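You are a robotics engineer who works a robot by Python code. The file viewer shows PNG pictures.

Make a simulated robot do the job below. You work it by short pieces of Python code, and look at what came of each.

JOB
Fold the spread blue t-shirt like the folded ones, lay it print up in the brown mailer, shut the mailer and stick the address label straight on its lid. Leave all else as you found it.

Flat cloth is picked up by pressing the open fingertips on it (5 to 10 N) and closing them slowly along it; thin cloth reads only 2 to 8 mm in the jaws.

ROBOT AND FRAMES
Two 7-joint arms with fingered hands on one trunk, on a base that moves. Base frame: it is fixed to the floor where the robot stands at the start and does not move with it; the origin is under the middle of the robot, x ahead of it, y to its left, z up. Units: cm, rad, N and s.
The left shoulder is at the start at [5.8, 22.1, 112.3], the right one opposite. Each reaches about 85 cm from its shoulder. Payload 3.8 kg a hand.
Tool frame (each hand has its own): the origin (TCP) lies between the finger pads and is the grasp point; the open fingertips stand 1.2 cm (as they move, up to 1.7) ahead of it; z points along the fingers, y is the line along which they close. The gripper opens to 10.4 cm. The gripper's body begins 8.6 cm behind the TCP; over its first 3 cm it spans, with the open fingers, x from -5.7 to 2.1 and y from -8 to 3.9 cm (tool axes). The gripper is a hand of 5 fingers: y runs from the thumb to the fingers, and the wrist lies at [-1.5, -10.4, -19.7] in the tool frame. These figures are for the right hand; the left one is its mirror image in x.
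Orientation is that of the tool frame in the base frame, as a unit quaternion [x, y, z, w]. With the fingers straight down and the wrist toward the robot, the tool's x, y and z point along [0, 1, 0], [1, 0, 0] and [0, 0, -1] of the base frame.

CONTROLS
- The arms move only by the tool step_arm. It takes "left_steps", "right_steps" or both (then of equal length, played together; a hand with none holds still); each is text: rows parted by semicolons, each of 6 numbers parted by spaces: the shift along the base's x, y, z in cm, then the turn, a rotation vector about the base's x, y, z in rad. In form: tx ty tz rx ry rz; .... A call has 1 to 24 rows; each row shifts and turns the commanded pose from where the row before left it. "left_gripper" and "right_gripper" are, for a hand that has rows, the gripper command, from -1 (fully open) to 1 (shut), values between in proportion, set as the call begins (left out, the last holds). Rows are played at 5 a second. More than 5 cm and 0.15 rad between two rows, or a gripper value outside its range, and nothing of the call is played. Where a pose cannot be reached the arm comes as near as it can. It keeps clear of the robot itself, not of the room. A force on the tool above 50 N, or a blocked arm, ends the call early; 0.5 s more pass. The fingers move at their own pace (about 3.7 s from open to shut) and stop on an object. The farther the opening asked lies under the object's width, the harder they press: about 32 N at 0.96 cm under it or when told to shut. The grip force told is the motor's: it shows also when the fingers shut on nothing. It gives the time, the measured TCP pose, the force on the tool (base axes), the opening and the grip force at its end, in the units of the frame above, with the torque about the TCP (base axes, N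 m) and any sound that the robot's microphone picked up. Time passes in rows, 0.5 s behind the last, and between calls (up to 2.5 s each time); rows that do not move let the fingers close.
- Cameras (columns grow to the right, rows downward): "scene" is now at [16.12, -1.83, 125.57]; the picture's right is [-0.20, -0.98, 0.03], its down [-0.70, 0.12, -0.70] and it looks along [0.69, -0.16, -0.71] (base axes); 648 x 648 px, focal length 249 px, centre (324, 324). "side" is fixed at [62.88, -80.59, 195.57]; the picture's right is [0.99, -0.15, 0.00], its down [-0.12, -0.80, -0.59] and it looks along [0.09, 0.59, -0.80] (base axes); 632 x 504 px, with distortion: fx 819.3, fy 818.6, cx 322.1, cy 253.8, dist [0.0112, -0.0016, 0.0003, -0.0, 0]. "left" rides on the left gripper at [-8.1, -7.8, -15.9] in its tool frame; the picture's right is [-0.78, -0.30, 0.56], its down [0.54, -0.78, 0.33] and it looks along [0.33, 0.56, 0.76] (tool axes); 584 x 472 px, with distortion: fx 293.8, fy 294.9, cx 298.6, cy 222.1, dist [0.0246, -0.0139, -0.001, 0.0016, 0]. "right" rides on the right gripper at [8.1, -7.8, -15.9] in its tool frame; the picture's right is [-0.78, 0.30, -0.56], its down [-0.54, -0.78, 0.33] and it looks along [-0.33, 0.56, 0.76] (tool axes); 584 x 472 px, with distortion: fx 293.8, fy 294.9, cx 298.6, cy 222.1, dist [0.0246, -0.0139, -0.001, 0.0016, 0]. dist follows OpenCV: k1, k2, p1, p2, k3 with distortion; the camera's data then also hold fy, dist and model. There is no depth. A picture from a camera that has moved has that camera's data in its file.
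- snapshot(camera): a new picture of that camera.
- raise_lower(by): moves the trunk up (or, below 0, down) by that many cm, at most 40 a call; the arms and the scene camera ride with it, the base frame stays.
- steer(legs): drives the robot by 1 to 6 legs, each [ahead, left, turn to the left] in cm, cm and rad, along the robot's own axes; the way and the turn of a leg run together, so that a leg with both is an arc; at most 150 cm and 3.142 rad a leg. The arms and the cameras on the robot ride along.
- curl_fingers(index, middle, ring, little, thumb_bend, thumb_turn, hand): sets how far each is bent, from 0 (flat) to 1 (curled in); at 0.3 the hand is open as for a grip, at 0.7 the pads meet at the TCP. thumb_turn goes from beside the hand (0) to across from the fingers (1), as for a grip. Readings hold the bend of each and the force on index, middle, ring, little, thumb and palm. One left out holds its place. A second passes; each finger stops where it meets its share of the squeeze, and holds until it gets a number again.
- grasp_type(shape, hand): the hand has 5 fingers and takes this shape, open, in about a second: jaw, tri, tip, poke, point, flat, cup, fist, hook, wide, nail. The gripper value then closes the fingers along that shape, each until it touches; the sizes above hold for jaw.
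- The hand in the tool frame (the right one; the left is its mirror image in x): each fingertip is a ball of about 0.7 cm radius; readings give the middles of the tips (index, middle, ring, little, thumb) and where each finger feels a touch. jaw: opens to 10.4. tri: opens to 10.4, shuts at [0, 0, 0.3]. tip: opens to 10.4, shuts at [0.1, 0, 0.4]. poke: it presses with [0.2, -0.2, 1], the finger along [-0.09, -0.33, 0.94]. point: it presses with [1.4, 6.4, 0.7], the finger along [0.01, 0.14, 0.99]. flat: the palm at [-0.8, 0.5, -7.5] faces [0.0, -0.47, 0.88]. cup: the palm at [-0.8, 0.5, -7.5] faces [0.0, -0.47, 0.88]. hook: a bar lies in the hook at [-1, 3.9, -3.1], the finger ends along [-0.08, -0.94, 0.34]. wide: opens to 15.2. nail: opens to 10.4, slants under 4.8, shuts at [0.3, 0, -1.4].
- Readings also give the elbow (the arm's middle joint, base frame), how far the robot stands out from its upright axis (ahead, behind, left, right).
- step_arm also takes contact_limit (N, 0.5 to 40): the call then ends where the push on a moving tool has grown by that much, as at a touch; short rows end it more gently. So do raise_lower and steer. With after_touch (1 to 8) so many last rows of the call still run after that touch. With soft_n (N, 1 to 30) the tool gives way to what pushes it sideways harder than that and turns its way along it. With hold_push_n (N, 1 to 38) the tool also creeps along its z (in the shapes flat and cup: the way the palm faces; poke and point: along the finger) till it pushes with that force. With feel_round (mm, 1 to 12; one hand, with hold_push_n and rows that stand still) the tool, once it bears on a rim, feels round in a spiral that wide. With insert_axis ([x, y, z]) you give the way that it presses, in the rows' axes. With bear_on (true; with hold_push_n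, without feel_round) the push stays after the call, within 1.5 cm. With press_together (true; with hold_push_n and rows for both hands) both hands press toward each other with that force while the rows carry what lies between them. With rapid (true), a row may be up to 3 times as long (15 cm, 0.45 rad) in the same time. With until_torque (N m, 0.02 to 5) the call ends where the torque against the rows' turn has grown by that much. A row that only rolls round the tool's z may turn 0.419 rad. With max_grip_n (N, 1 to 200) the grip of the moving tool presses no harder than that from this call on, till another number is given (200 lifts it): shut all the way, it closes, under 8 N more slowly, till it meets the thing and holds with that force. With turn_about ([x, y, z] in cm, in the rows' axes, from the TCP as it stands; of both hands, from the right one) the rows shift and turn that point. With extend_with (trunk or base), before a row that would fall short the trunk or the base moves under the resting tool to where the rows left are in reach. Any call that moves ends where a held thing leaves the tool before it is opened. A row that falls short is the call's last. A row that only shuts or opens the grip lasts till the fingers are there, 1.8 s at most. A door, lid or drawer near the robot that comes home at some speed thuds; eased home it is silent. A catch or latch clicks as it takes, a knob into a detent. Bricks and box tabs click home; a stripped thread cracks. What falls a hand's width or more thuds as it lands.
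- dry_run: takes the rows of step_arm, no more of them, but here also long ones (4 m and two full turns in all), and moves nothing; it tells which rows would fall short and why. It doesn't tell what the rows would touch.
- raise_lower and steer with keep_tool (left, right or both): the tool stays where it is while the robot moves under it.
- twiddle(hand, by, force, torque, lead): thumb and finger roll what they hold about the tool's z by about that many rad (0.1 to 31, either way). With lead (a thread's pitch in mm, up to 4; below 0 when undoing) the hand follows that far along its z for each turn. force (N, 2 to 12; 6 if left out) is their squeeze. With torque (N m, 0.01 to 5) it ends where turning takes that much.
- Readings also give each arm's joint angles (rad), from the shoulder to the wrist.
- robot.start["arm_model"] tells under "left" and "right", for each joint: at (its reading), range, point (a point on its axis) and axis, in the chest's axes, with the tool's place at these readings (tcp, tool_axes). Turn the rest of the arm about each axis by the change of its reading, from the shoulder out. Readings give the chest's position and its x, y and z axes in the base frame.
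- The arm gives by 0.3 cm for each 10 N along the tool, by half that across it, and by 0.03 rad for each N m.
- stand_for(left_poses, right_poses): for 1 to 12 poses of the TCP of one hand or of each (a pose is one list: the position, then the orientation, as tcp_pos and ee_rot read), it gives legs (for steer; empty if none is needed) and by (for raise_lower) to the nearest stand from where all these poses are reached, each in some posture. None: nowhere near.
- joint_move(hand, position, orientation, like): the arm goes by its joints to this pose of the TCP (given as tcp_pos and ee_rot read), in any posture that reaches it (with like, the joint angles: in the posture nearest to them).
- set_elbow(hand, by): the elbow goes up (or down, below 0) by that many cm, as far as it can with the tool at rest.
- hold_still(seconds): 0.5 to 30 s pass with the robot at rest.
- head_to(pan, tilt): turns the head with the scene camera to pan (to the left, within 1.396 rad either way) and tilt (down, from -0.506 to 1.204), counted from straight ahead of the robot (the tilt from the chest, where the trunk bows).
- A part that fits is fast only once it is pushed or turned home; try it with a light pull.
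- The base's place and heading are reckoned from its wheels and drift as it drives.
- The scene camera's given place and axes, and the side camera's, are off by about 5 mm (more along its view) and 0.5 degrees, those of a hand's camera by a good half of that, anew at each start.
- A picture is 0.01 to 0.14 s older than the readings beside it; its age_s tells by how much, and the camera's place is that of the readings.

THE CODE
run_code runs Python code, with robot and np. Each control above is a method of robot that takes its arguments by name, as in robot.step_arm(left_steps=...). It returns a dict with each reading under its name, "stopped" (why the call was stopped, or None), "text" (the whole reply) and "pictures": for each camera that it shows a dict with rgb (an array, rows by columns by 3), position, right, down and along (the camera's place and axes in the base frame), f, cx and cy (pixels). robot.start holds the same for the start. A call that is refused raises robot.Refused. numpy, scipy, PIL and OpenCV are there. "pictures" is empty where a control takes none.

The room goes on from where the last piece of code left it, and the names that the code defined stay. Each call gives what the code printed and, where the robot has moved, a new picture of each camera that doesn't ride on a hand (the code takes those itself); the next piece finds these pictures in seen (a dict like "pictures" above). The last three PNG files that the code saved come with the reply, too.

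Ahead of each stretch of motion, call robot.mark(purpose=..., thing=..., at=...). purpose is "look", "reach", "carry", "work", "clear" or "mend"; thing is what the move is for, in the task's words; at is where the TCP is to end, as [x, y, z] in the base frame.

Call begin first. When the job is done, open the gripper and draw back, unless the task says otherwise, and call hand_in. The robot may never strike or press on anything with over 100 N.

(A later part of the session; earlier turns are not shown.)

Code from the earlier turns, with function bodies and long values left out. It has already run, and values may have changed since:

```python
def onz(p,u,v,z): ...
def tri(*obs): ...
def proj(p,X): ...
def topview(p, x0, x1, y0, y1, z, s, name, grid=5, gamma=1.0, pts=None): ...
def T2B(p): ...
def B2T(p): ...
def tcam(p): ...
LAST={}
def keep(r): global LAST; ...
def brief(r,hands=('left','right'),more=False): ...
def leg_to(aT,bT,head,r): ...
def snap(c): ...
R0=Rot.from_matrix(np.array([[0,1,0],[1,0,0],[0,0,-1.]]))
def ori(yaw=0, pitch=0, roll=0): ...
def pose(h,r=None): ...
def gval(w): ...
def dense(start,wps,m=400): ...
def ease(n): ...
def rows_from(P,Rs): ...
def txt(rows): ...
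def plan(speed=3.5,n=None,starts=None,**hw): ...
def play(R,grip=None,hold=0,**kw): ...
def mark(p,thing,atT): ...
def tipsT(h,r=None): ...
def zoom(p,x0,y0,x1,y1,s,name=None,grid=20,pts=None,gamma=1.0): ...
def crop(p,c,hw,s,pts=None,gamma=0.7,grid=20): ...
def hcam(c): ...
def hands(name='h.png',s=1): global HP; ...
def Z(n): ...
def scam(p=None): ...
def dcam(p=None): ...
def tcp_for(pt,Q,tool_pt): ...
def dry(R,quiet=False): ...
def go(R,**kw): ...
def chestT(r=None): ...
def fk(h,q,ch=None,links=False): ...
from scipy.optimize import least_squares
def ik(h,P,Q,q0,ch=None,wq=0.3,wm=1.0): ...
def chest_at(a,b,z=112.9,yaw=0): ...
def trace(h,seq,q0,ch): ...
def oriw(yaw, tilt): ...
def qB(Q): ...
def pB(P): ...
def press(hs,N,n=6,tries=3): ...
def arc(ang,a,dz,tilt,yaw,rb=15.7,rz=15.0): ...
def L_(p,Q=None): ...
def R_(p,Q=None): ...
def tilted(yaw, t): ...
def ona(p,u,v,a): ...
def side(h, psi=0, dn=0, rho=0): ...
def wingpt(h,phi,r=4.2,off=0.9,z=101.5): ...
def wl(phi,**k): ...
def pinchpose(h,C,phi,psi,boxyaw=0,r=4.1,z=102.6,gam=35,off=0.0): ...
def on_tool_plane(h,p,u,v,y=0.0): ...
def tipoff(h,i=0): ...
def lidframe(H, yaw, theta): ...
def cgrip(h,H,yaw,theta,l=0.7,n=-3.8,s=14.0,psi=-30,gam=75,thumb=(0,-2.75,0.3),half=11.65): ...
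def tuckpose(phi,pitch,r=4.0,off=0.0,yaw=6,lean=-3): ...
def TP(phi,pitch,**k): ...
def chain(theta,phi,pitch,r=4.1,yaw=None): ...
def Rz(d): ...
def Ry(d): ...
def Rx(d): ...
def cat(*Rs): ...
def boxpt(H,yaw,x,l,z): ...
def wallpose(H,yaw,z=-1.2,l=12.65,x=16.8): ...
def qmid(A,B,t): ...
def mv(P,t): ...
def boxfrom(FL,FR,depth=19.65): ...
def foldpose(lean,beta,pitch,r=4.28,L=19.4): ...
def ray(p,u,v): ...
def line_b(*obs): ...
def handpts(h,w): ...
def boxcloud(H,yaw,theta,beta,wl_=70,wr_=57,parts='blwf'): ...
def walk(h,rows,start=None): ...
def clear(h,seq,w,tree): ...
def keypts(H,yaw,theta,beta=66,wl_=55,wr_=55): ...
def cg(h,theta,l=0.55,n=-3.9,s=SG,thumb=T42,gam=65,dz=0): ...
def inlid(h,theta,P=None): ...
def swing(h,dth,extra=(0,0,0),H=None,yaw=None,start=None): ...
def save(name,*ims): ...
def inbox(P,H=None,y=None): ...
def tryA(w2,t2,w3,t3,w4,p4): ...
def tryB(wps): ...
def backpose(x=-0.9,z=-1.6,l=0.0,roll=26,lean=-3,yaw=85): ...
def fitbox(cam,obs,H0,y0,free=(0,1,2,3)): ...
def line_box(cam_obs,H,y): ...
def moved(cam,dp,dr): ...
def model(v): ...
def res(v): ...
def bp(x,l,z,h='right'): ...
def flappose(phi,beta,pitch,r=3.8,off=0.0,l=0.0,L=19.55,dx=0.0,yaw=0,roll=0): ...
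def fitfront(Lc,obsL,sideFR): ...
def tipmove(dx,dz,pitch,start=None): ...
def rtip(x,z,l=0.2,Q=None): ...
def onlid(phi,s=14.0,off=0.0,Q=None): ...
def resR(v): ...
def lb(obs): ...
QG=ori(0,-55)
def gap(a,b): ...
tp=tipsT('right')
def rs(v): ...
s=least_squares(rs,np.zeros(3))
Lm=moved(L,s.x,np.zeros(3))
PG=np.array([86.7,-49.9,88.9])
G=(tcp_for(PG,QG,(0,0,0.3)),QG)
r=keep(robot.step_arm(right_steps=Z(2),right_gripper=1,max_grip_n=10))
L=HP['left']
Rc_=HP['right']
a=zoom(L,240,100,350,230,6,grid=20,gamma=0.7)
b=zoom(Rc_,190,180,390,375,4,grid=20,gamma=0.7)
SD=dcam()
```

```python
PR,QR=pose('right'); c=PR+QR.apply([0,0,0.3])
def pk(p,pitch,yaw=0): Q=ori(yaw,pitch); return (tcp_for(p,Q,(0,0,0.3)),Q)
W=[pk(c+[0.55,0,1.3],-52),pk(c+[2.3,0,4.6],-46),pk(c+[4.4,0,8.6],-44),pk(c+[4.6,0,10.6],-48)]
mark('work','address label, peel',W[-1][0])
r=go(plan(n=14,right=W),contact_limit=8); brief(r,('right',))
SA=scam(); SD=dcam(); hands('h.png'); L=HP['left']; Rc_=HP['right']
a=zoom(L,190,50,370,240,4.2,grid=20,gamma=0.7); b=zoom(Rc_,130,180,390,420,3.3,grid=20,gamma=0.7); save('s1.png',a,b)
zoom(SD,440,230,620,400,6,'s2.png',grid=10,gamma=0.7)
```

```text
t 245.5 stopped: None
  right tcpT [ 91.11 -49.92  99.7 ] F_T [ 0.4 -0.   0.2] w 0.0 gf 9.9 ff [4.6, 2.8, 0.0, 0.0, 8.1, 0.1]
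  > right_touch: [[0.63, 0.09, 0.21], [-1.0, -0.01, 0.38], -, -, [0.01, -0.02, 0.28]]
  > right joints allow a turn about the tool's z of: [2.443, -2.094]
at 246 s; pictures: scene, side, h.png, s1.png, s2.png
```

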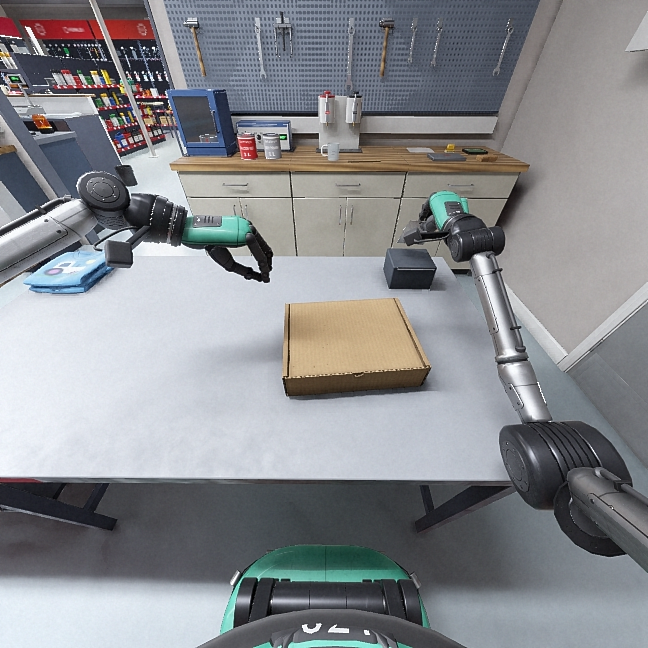

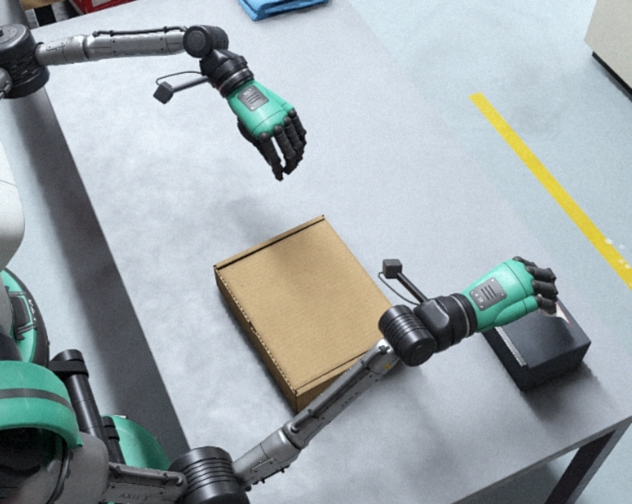

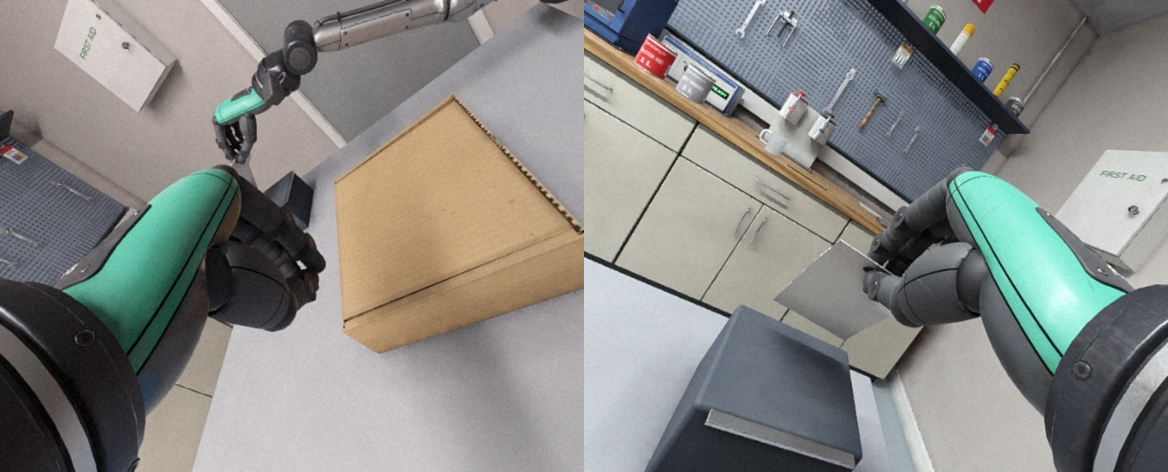

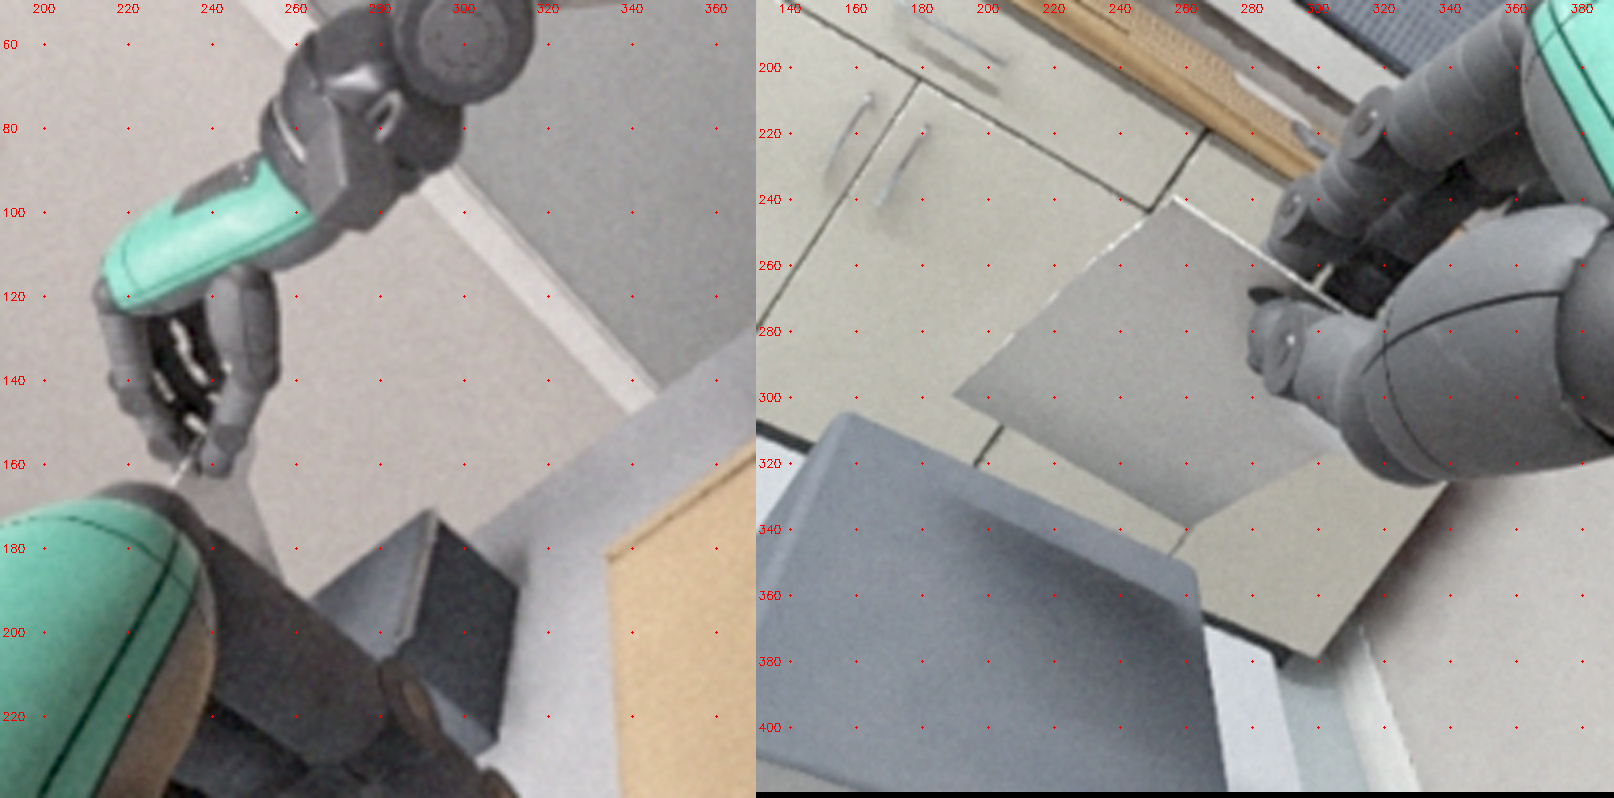

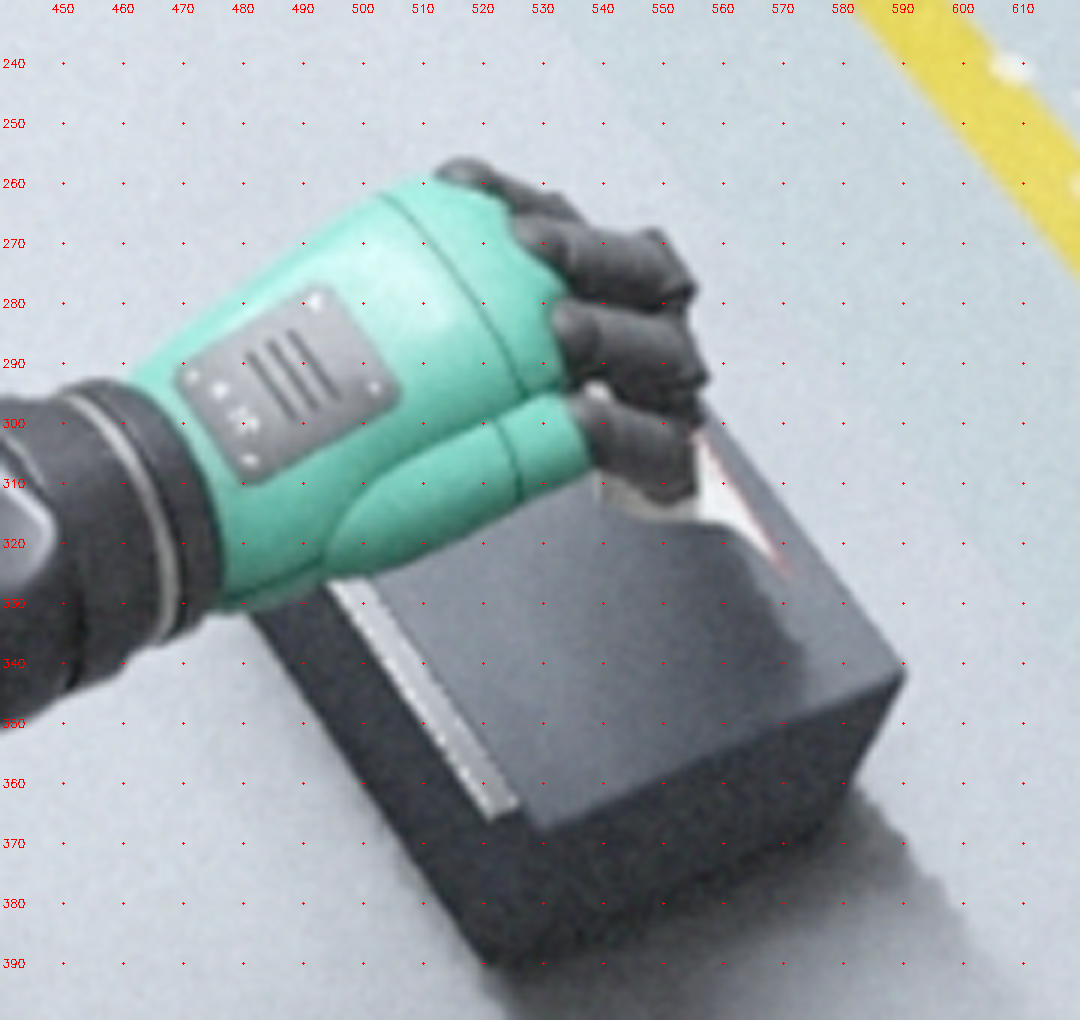

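```python
PR,QR=pose('right')
def tool(X): return QR.inv().apply(np.array(X)-PR).round(2)
SDm=moved(SD,np.array([-0.4,-0.3,0.3]),np.zeros(3))
fR=tri((Rc_,261,339),(SDm,572,326)); print(fR,tool(fR[0]))
o,d=ray(Rc_,189,299)
for t in np.arange(22,31,0.5):
    X=o+d*t
    if abs(np.linalg.norm(X-fR[0])-7.65)<0.35: print('fL',t,X.round(2),tool(X),round(np.linalg.norm(X-fR[0]),2))
o,d=ray(Rc_,256,239)
for t in np.arange(16.5,19.6,0.5): print('nL',t,tool(o+d*t))
o,d=ray(Rc_,306,272.5)
for t in np.arange(18,21.6,0.5): print('n edge',t,tool(o+d*t))
zoom(SA,390,195,460,265,12,'s1.png',grid=10,gamma=0.8)
zoom(Rc_,180,225,330,350,7,'s2.png',grid=10,gamma=0.9)
```

```text
(array([ 96.98, -53.78,  91.49]), [0.11, 0.11]) [-3.87 -2.07  9.87]
fL 25.0 [ 95.57 -46.06  92.58] [ 3.85 -2.26  8.1 ] 7.92
fL 25.5 [ 95.99 -46.15  92.33] [ 3.76 -2.15  8.58] 7.74
fL 26.0 [ 96.42 -46.24  92.09] [ 3.68 -2.04  9.06] 7.59
fL 26.5 [ 96.85 -46.32  91.85] [ 3.59 -1.93  9.54] 7.47
fL 27.0 [ 97.28 -46.41  91.6 ] [ 3.5  -1.81 10.02] 7.38
fL 27.5 [ 97.71 -46.5   91.36] [ 3.42 -1.7  10.5 ] 7.32
fL 28.5 [ 98.56 -46.67  90.88] [ 3.25 -1.48 11.46] 7.31
fL 29.0 [ 98.99 -46.76  90.63] [ 3.16 -1.37 11.94] 7.36
fL 29.5 [ 99.42 -46.84  90.39] [ 3.07 -1.26 12.42] 7.44
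fL 30.0 [ 99.85 -46.93  90.15] [ 2.99 -1.15 12.9 ] 7.55
fL 30.5 [100.28 -47.02  89.91] [ 2.9  -1.04 13.38] 7.69
nL 16.5 [ 3.97 -0.17 -1.89]
nL 17.0 [ 3.84  0.06 -1.46]
nL 17.5 [ 3.72  0.3  -1.04]
nL 18.0 [ 3.59  0.53 -0.61]
nL 18.5 [ 3.46  0.76 -0.19]
nL 19.0 [3.33 0.99 0.24]
nL 19.5 [3.21 1.22 0.66]
n edge 18.0 [ 0.19 -0.17 -1.68]
n edge 18.5 [-0.03  0.04 -1.28]
n edge 19.0 [-0.26  0.25 -0.89]
n edge 19.5 [-0.48  0.46 -0.5 ]
n edge 20.0 [-0.7   0.67 -0.1 ]
n edge 20.5 [-0.92  0.89  0.29]
n edge 21.0 [-1.14  1.1   0.69]
n edge 21.5 [-1.36  1.31  1.08]
at 246 s; pictures: s1.png, s2.png
```

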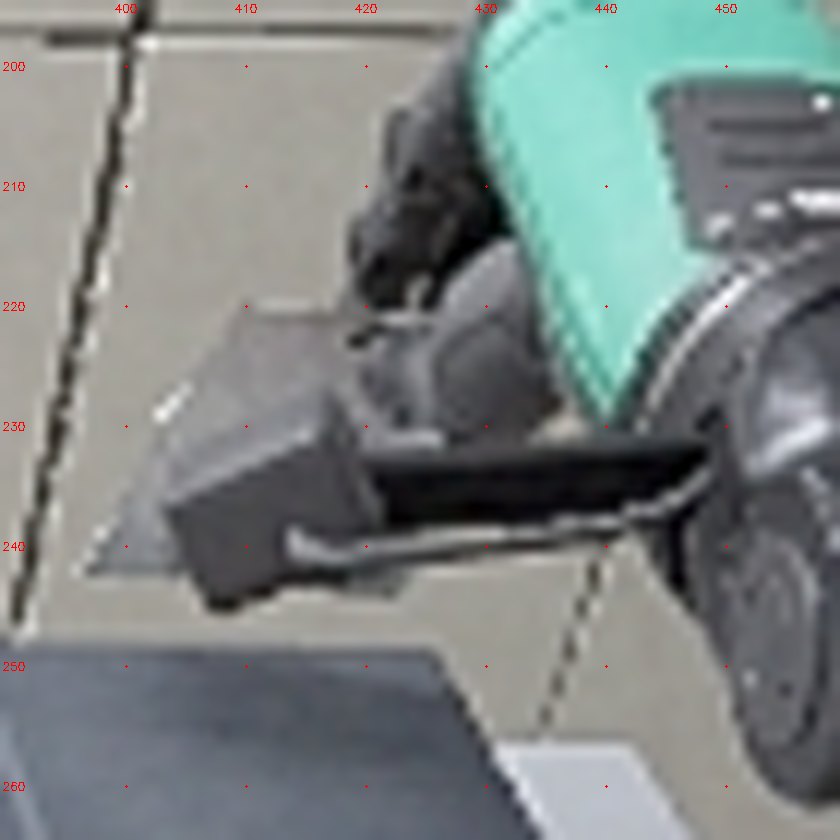

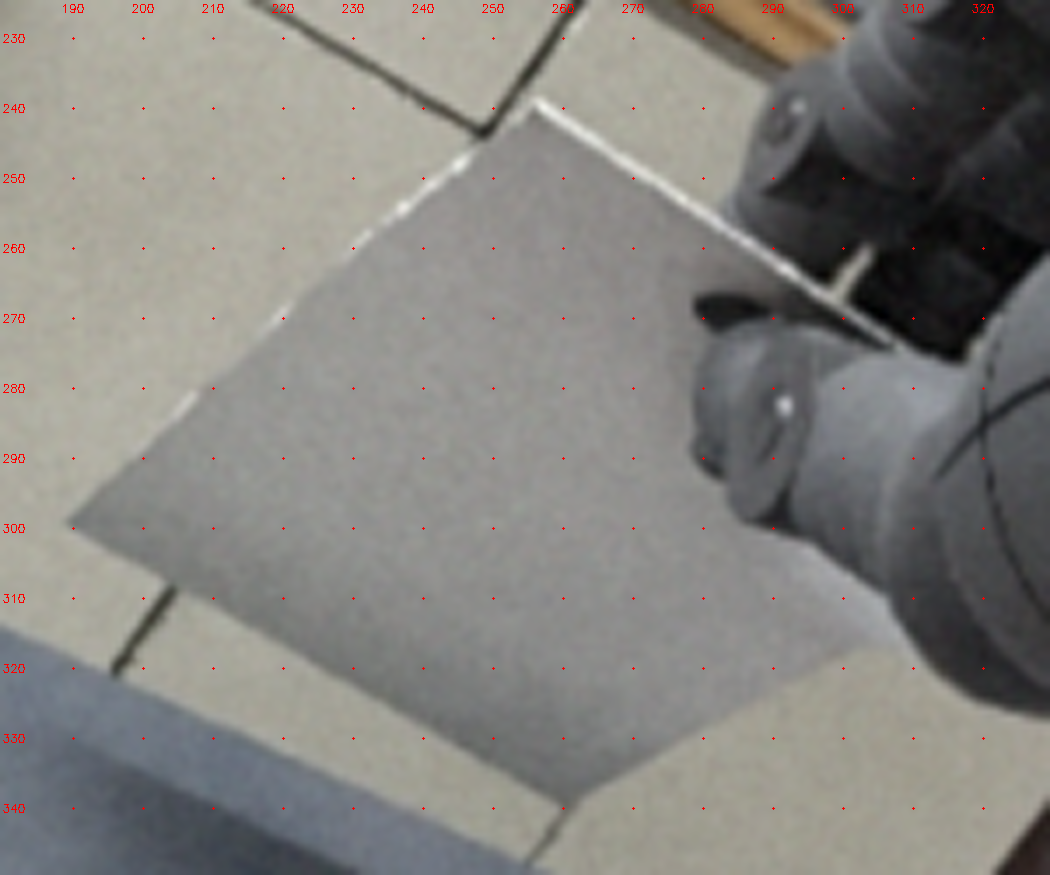

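```python
zoom(SA,270,285,445,405,7,'s1.png',grid=10,gamma=0.8)
zoom(SD,200,200,430,425,5,'s2.png',grid=10,gamma=0.8)
```

```text
at 246 s; pictures: s1.png, s2.png
```

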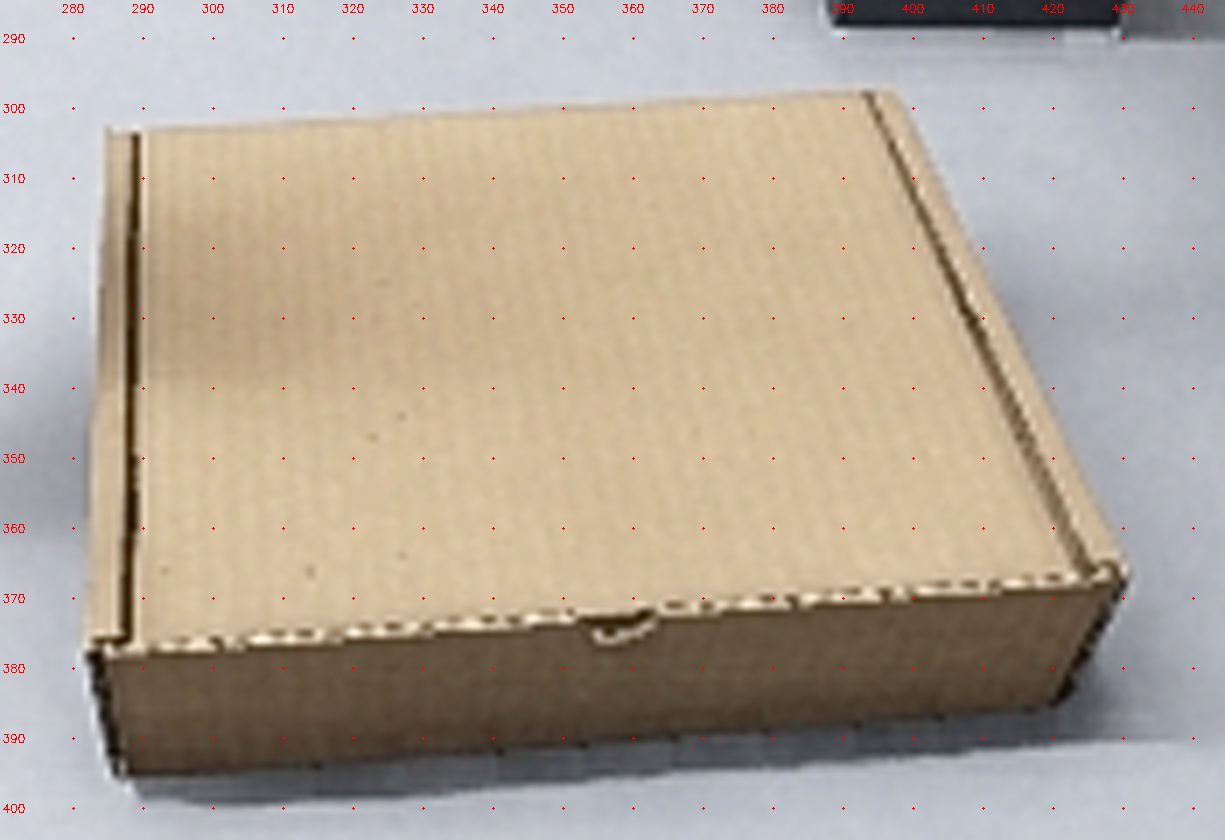

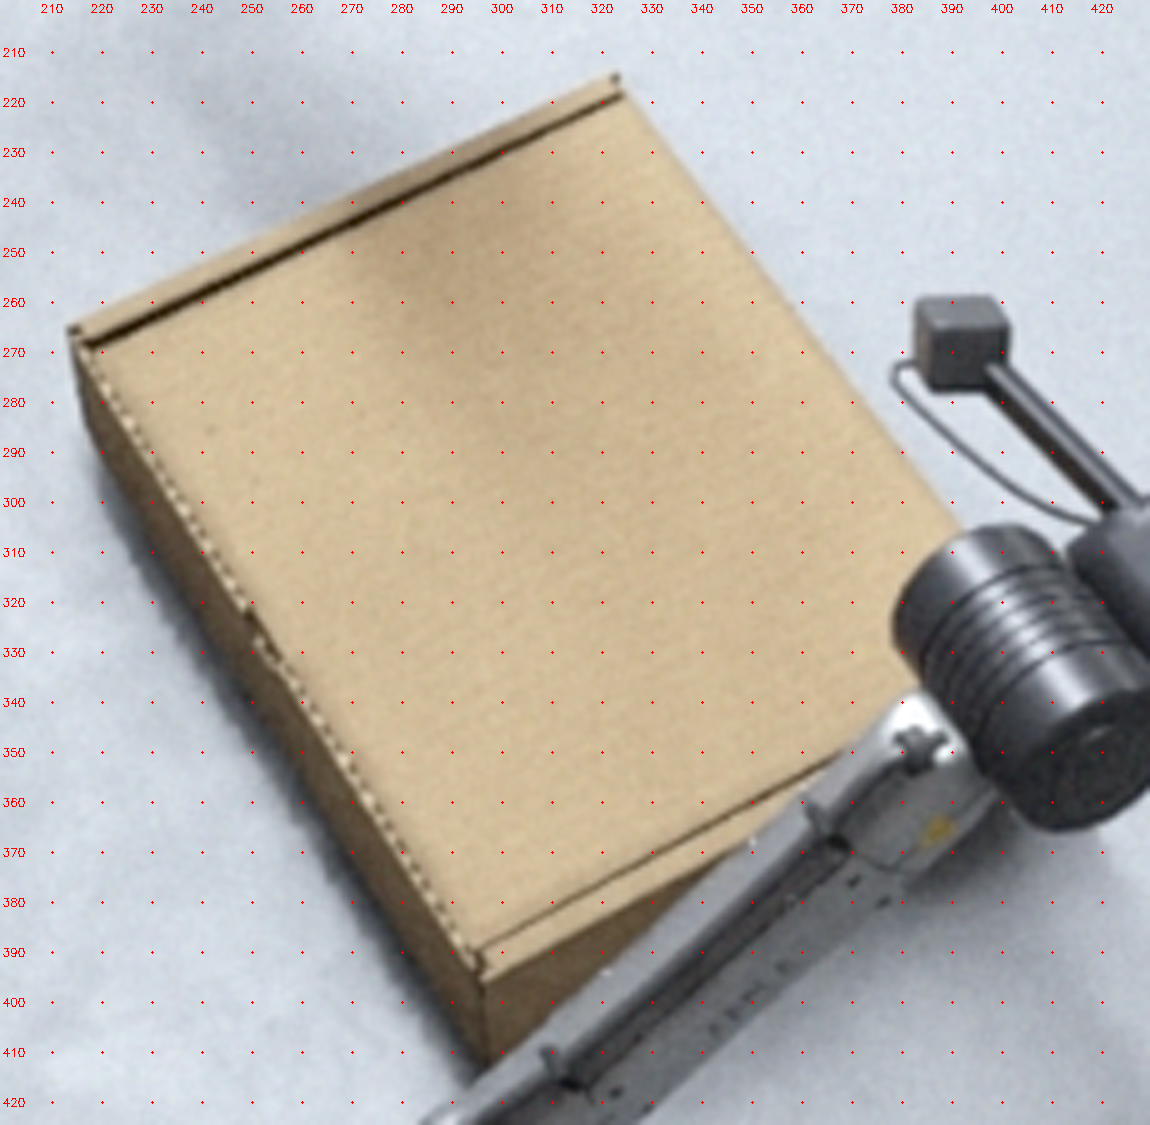

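```python
def quad(cam,pts,z):
    FL,FR,BR,BL=[onz(cam,*p,z) for p in pts]
    ys=[np.degrees(np.arctan2(-(FL-FR)[0],(FL-FR)[1])),np.degrees(np.arctan2(-(BL-BR)[0],(BL-BR)[1])),np.degrees(np.arctan2((BL-FL)[1],(BL-FL)[0])),np.degrees(np.arctan2((BR-FR)[1],(BR-FR)[0]))]
    return (FL+FR+BR+BL)/4,np.round(ys,1),round(np.linalg.norm(FL-FR),2),round(np.linalg.norm(BL-FL),2)
print(quad(SA,[(281.5,377.5),(431,366.5),(397.5,297.3),(284.7,303)],87.65))
print(quad(SD,[(212.7,265.5),(296,396),(414,333),(323,213.5)],87.65))
CB=np.array([65.6,-30.75,87.65]); YB=6.3
HB={'right':CB+Rz(YB).apply([9.9,0,0])+[-0.45,-0.45,0.3],'left':CB+Rz(YB).apply([9.9,0,0])+[0.2,0.2,0.5]}; Yn=YB
FE=np.array([-0.1,-2.0,9.8])
QH=Rz(YB)*ori(0,-55); hov=(tcp_for(bp(4.3,0,1.3),QH,FE),QH)
print(hov[0],inbox(hov[0],HB['right'],YB))
Rr_=plan(speed=3.2,right=[(np.array([79,-42,101.]),qmid(QR,QH,0.4)),(hov[0]+[2.0,-1.2,1.8],QH),hov])
print([round(float((P+Q.apply(FE))[2]),1) for P,Q in walk('right',Rr_['right'])]); dry(Rr_)
```

```text
(array([ 65.67493615, -30.67247288,  87.65      ]), array([5.2, 4.7, 5.1, 5.2]), np.float64(26.48), np.float64(20.17))
(array([ 65.77804398, -30.65746783,  87.65      ]), array([5.9, 5.6, 6.4, 5.8]), np.float64(26.74), np.float64(20.61))
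[ 63.86622263 -31.24112277  96.50935316] [[11.18  0.1   8.56]]
[91.9, 92.3, 92.8, 93.0, 93.2, 93.2, 93.0, 92.6, 92.0, 91.2, 90.1, 89.2]
dry 12 rows: every row is in reach
at 246 s; pictures: scene, side
```

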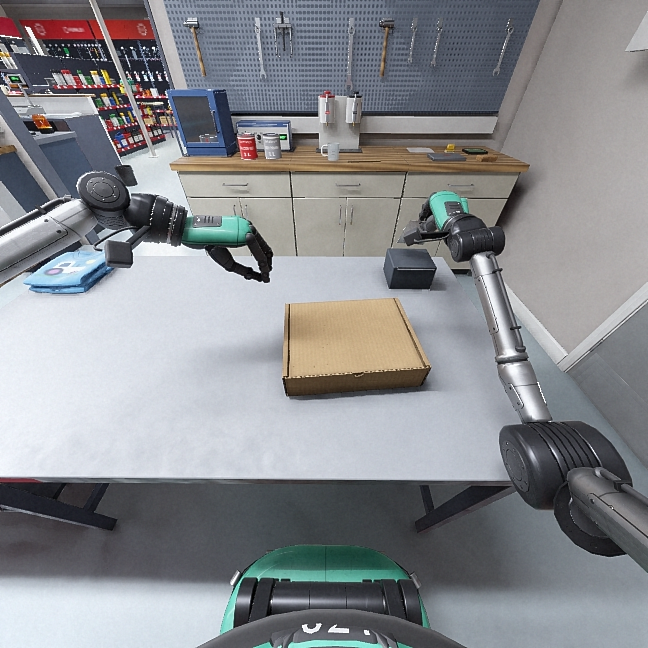

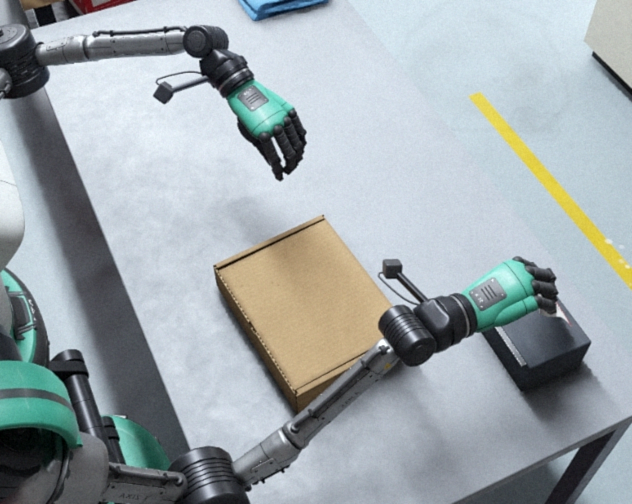

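```python
CB=np.array([65.7,-30.67,87.65]); YB=5.6; Yn=YB
HB={'right':CB+Rz(YB).apply([9.9,0,0])+[-0.45,-0.45,0.3],'left':CB+Rz(YB).apply([9.9,0,0])+[0.2,0.2,0.5]}
QH=Rz(YB)*ori(0,-55); hov=(tcp_for(bp(4.3,0,1.8),QH,FE),QH)
Rr_=plan(speed=3.0,right=[(np.array([79,-42,101.]),qmid(QR,QH,0.4)),(hov[0]+[2.0,-1.2,1.4],QH),hov])
mark('carry','address label',bp(14.2,0,1.8))
r=go(Rr_); brief(r,('right',))
SA=scam(); SD=dcam(); hands('h.png'); L=HP['left']; Rc_=HP['right']
zoom(SD,200,200,430,425,5,'s2.png',grid=10,gamma=0.8)
zoom(Rc_,60,150,400,472,3.3,'s1.png',grid=20,gamma=0.8)
```

```text
t 248.5 stopped: None
  right tcpT [ 63.86 -31.17  97.07] F_T [ 0.9 -0.1  0.5] w 0.0 gf 10.2 ff [4.5, 2.7, 0.0, 0.0, 7.4, 0.1]
  > right_touch: [[0.6, 0.08, 0.22], [-1.09, -0.1, 0.35], -, -, [-0.08, 0.01, 0.29]]
  > right joints allow a turn about the tool's z of: [0.349, -5.76]
at 248 s; pictures: scene, side, h.png, s2.png, s1.png
```

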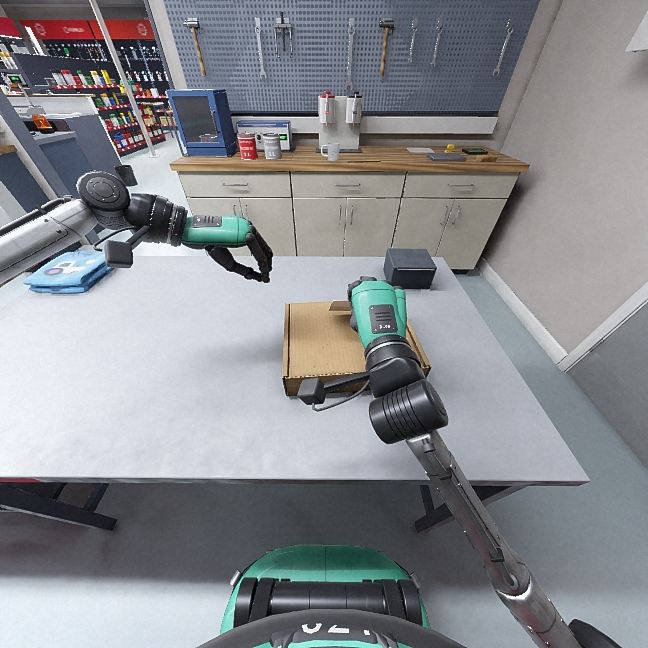

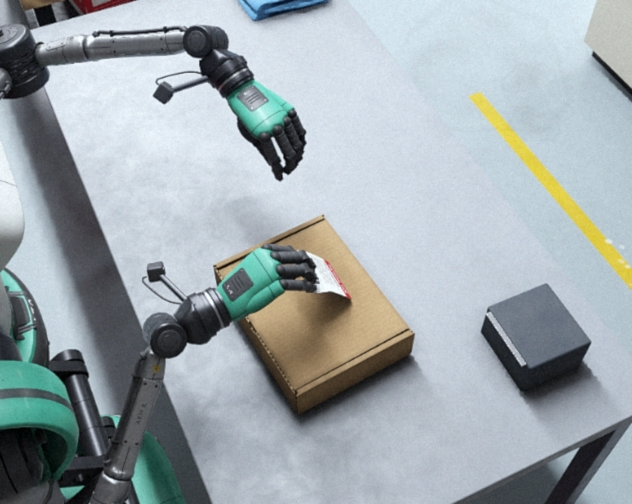

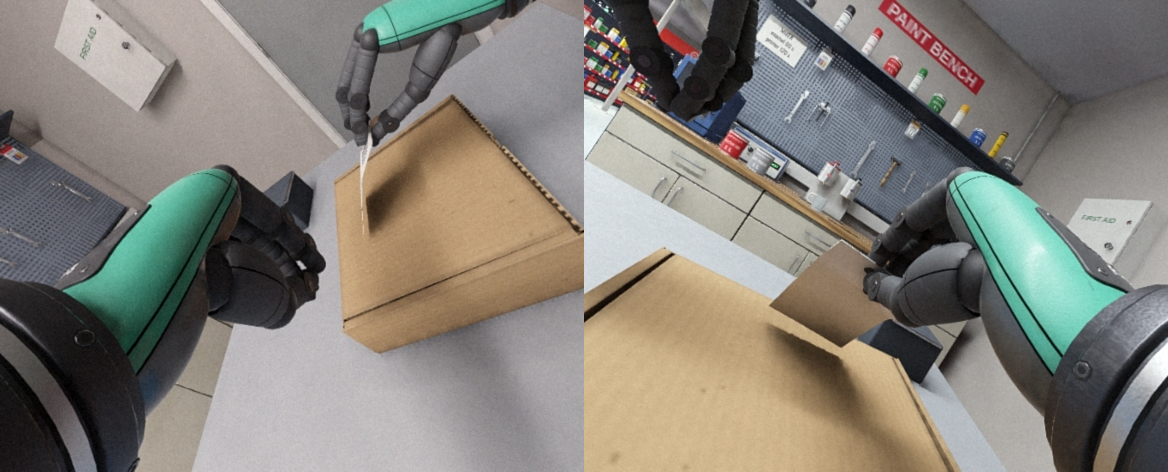

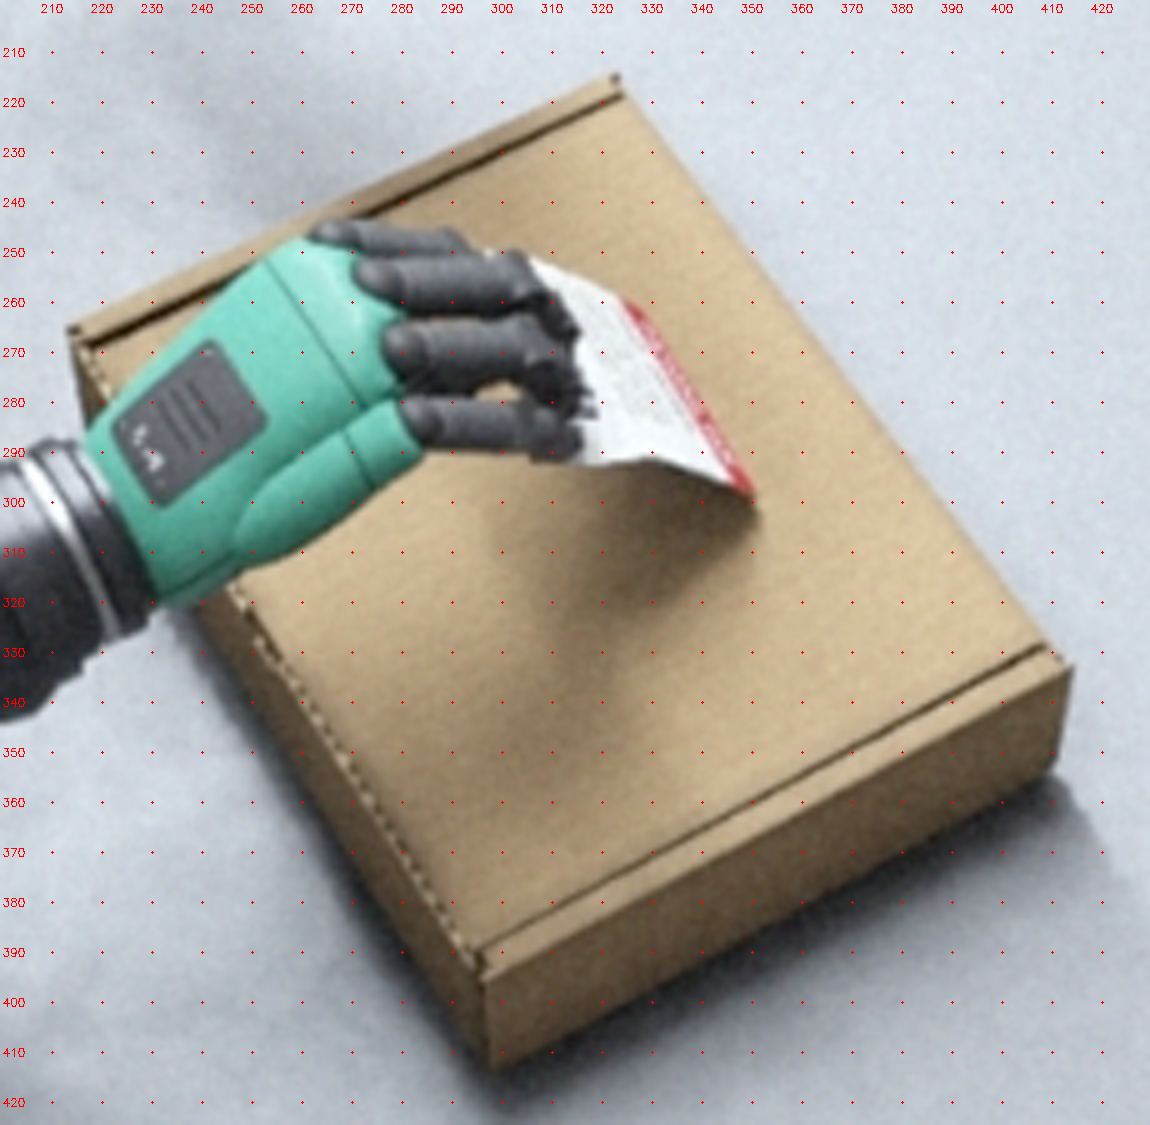

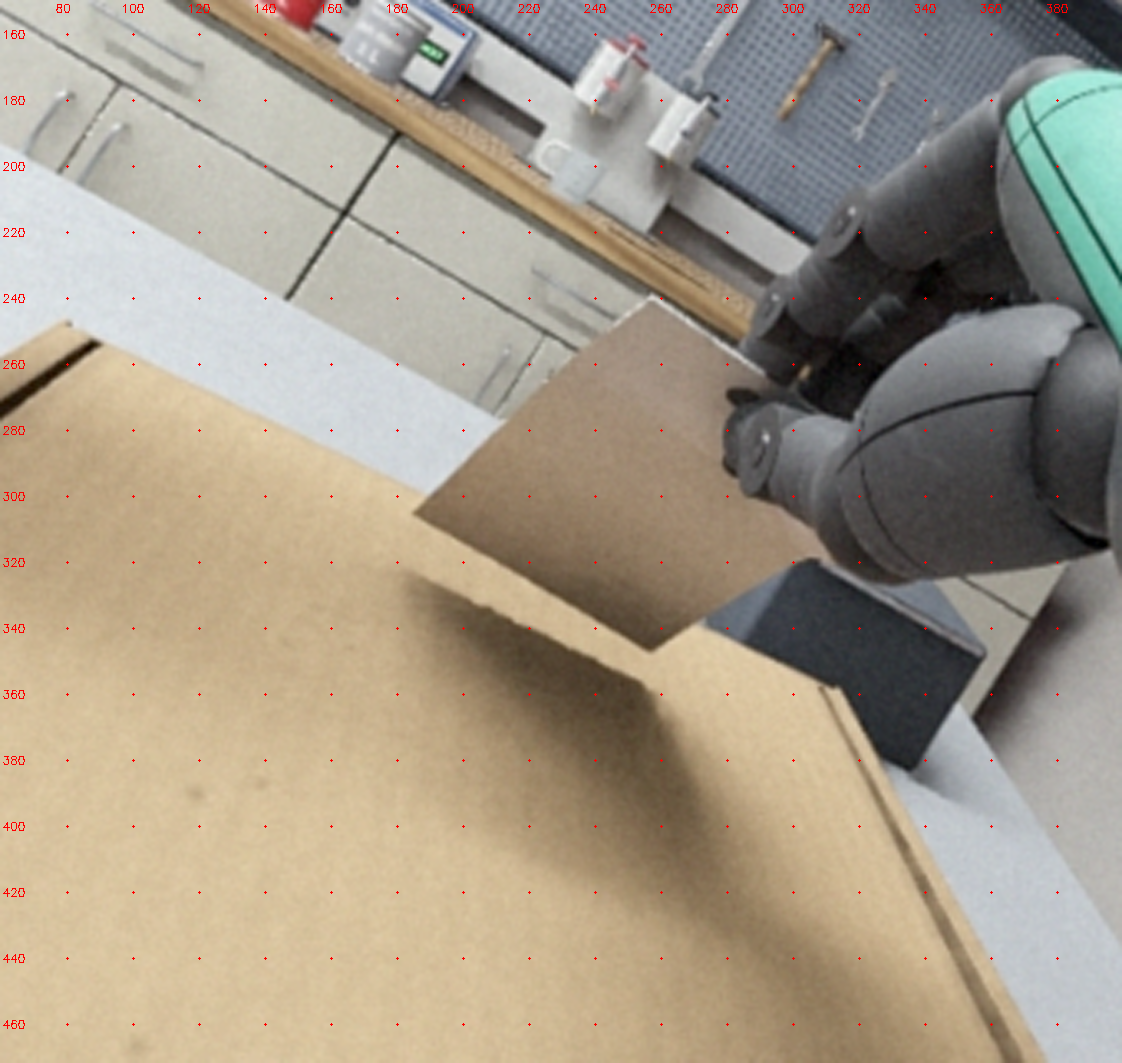

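```python
Hs=CB+Rz(YB).apply([10.0,0,0])
W_,D_=13.2,20.2
def camfit(cam,obs):
    def rs(v):
        c=moved(cam,v[:3],v[3:]); return np.concatenate([proj(c,boxpt(Hs,YB,*X))[0]-uv for X,uv in obs]+[v[:3]/0.7,v[3:]/0.012])
    s=least_squares(rs,np.zeros(6)); print(s.x.round(2),np.abs(s.fun).max().round(1)); return moved(cam,s.x[:3],s.x[3:])
cS=camfit(SD,[((0,W_,0),(323,213.5)),((0,-W_,0),(414.3,333)),((D_,W_,0),(212.7,265.5)),((D_,-W_,0),(296,396))])
cR=camfit(Rc_,[((0,W_,0),(80,246)),((0,-W_,0),(314,358))])
cL=camfit(L,[((0,W_,0),(343,326)),((0,-W_,0),(335,181)),((D_,-W_,0),(453,95)),((D_,W_,0),(583,231))])
a=tri((cS,327.5,261),(cR,185,305),(cL,362.5,235)); b=tri((cS,351,300),(cR,257,347))
print(a,b,inbox([a[0],b[0]],Hs,YB))
n=tri((cR,257,239),(cL,371,138)); print(n,inbox(n[0],Hs,YB))
print('TCP',inbox(pose('right')[0]+(np.array(cR['position'])-np.array(Rc_['position'])),Hs,YB))
zoom(L,320,100,420,250,7,'s1.png',grid=10,gamma=0.8)
```

```text
[ 0.22  0.81 -0.73 -0.    0.   -0.  ] 1.2
[ 0.26  0.31 -0.37  0.01  0.    0.  ] 0.8
[ 0.26  0.41 -0.87 -0.01  0.01 -0.01] 1.2
(array([ 70.72, -26.33,  88.88]), [0.17, 0.18, 0.2]) (array([ 70.89, -33.98,  88.37]), [0.09, 0.09]) [[ 4.58  3.83  1.23]
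 [ 5.16 -3.8   0.72]]
(array([ 63.44, -27.39,  97.66]), [0.2, 0.2]) [[11.93  3.48 10.01]]
TCP [[11.59 -0.04  9.05]]
at 248 s; pictures: s1.png
```

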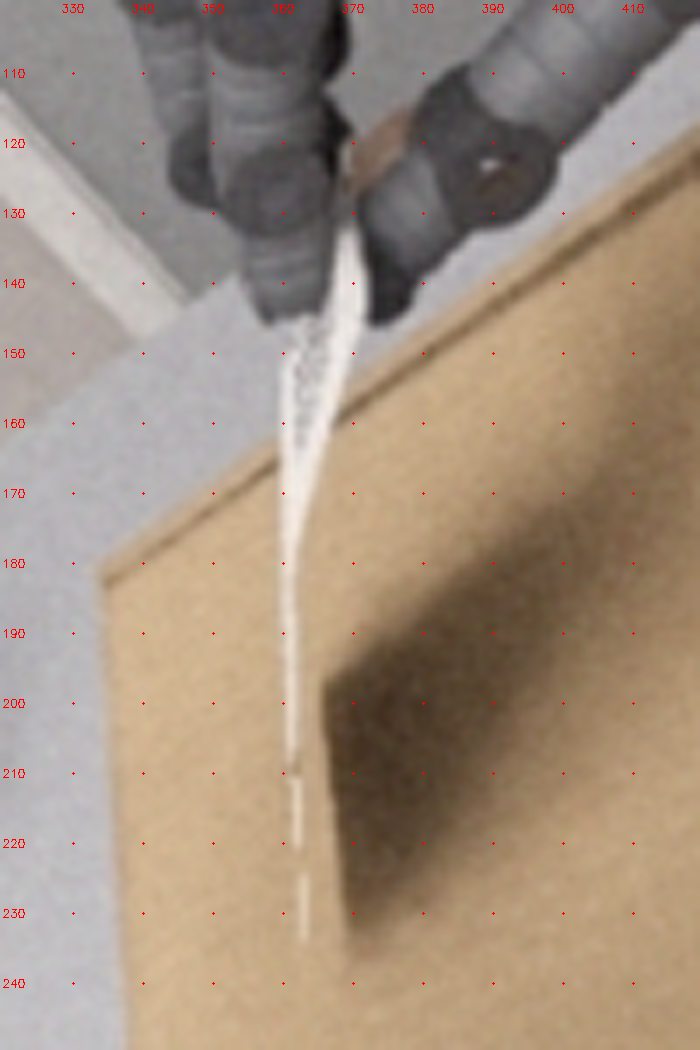

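```python
PR,QR=pose('right'); PL,QL=pose('left')
dR=np.array(cR['position'])-np.array(Rc_['position']); dLc=np.array(cL['position'])-np.array(L['position'])
HB={'right':Hs-dR,'left':np.array([Hs[0]-0.1,Hs[1]-0.1,88.3])}; print(HB)
FE=QR.inv().apply(Rz(YB).apply([11.59-4.87,0.055,0.97-9.05])); print(FE)
Q3=QR*Rz(-6)
W=[(tcp_for(bp(4.55,0,-0.05),Q3,FE),Q3),(bp(13.45,0.1,5.2),Q3),(bp(14.45,0.08,2.0),Q3)]
print(inbox([w[0] for w in W],HB['right'],YB))
Rr_=plan(n=11,right=W)['right']
MT=(1.1,0.45,0.4); QW=Rz(YB)*Ry(2)*Rx(-14)*Rz(-90)*R0
def ltip(x,z,l=0.0): return (tcp_for(bp(x,l,z,'left'),QW,MT),QW)
Rl=plan(n=11,left=[ltip(5.6,7.5,7),ltip(5.8,2.6)])['left']
R={'right':np.vstack([Rr_,np.zeros((3,6))]),'left':np.vstack([np.zeros((3,6)),Rl])}
sl,sr=walk('left',R['left']),walk('right',R['right']); print([gap(a,b) for a,b in zip(sl,sr)])
print([inbox(a[0],HB['left'],YB)[0].tolist() for a in sl][6:]); print([inbox(a[0],HB['right'],YB)[0].tolist() for a in sr][6:])
mark('work','address label, lay on the lid',W[-1][0])
r=go(R); brief(r)
SA=scam(); SD=dcam(); hands('h.png'); L=HP['left']; Rc_=HP['right']
zoom(SD,200,170,430,425,4.5,'s2.png',grid=10,gamma=0.8)
zoom(Rc_,100,130,400,400,3.6,'s1.png',grid=20,gamma=0.8)
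```

```text
{'right': array([ 75.38820148, -30.00196529,  88.01606397]), 'left': array([ 75.552274, -29.794171,  88.3     ])}
[ 0.05474719 -2.75561736 10.14156796]
[[11.27  0.23  8.02]
 [13.45  0.1   5.2 ]
 [14.45  0.08  2.  ]]
[13.5, 13.3, 13.1, 12.4, 11.3, 10.1, 8.9, 7.8, 6.9, 6.1, 5.3, 4.7, 4.3, 4.3]
[[6.45, 10.69, 9.43], [6.59, 8.92, 8.56], [6.71, 7.19, 7.63], [6.81, 5.51, 6.61], [6.86, 3.86, 5.5], [6.88, 2.25, 4.31], [6.89, 1.08, 3.37], [6.89, 0.53, 2.92]]
[[13.43, 0.1, 5.23], [13.85, 0.09, 4.25], [14.19, 0.08, 3.21], [14.39, 0.08, 2.39], [14.45, 0.08, 2.0], [14.45, 0.08, 2.0], [14.45, 0.08, 2.0], [14.45, 0.08, 2.0]]
t 252.2 stopped: None
  left tcpT [ 68.6  -29.87  91.19] F_T [0.1 0.2 0.1] w 0.0 gf 2.8 ff [0.0, 0.0, 0.0, 0.0, 0.0, 0.1]
  right tcpT [ 61.   -31.26  89.99] F_T [ 0.5 -0.2  1.4] w 0.0 gf 10.0 ff [4.2, 2.7, 1.1, 0.0, 7.6, 0.1]
  > right_touch: [[0.58, 0.09, 0.3], [-1.08, -0.1, 0.37], [-2.48, -0.38, 0.02], -, [-0.06, 0.04, 0.29]]
  > left joints allow a turn about the tool's z of: [1.222, -3.665]
  > right joints allow a turn about the tool's z of: [0.349, -5.585]
at 252 s; pictures: scene, side, h.png, s2.png, s1.png
```

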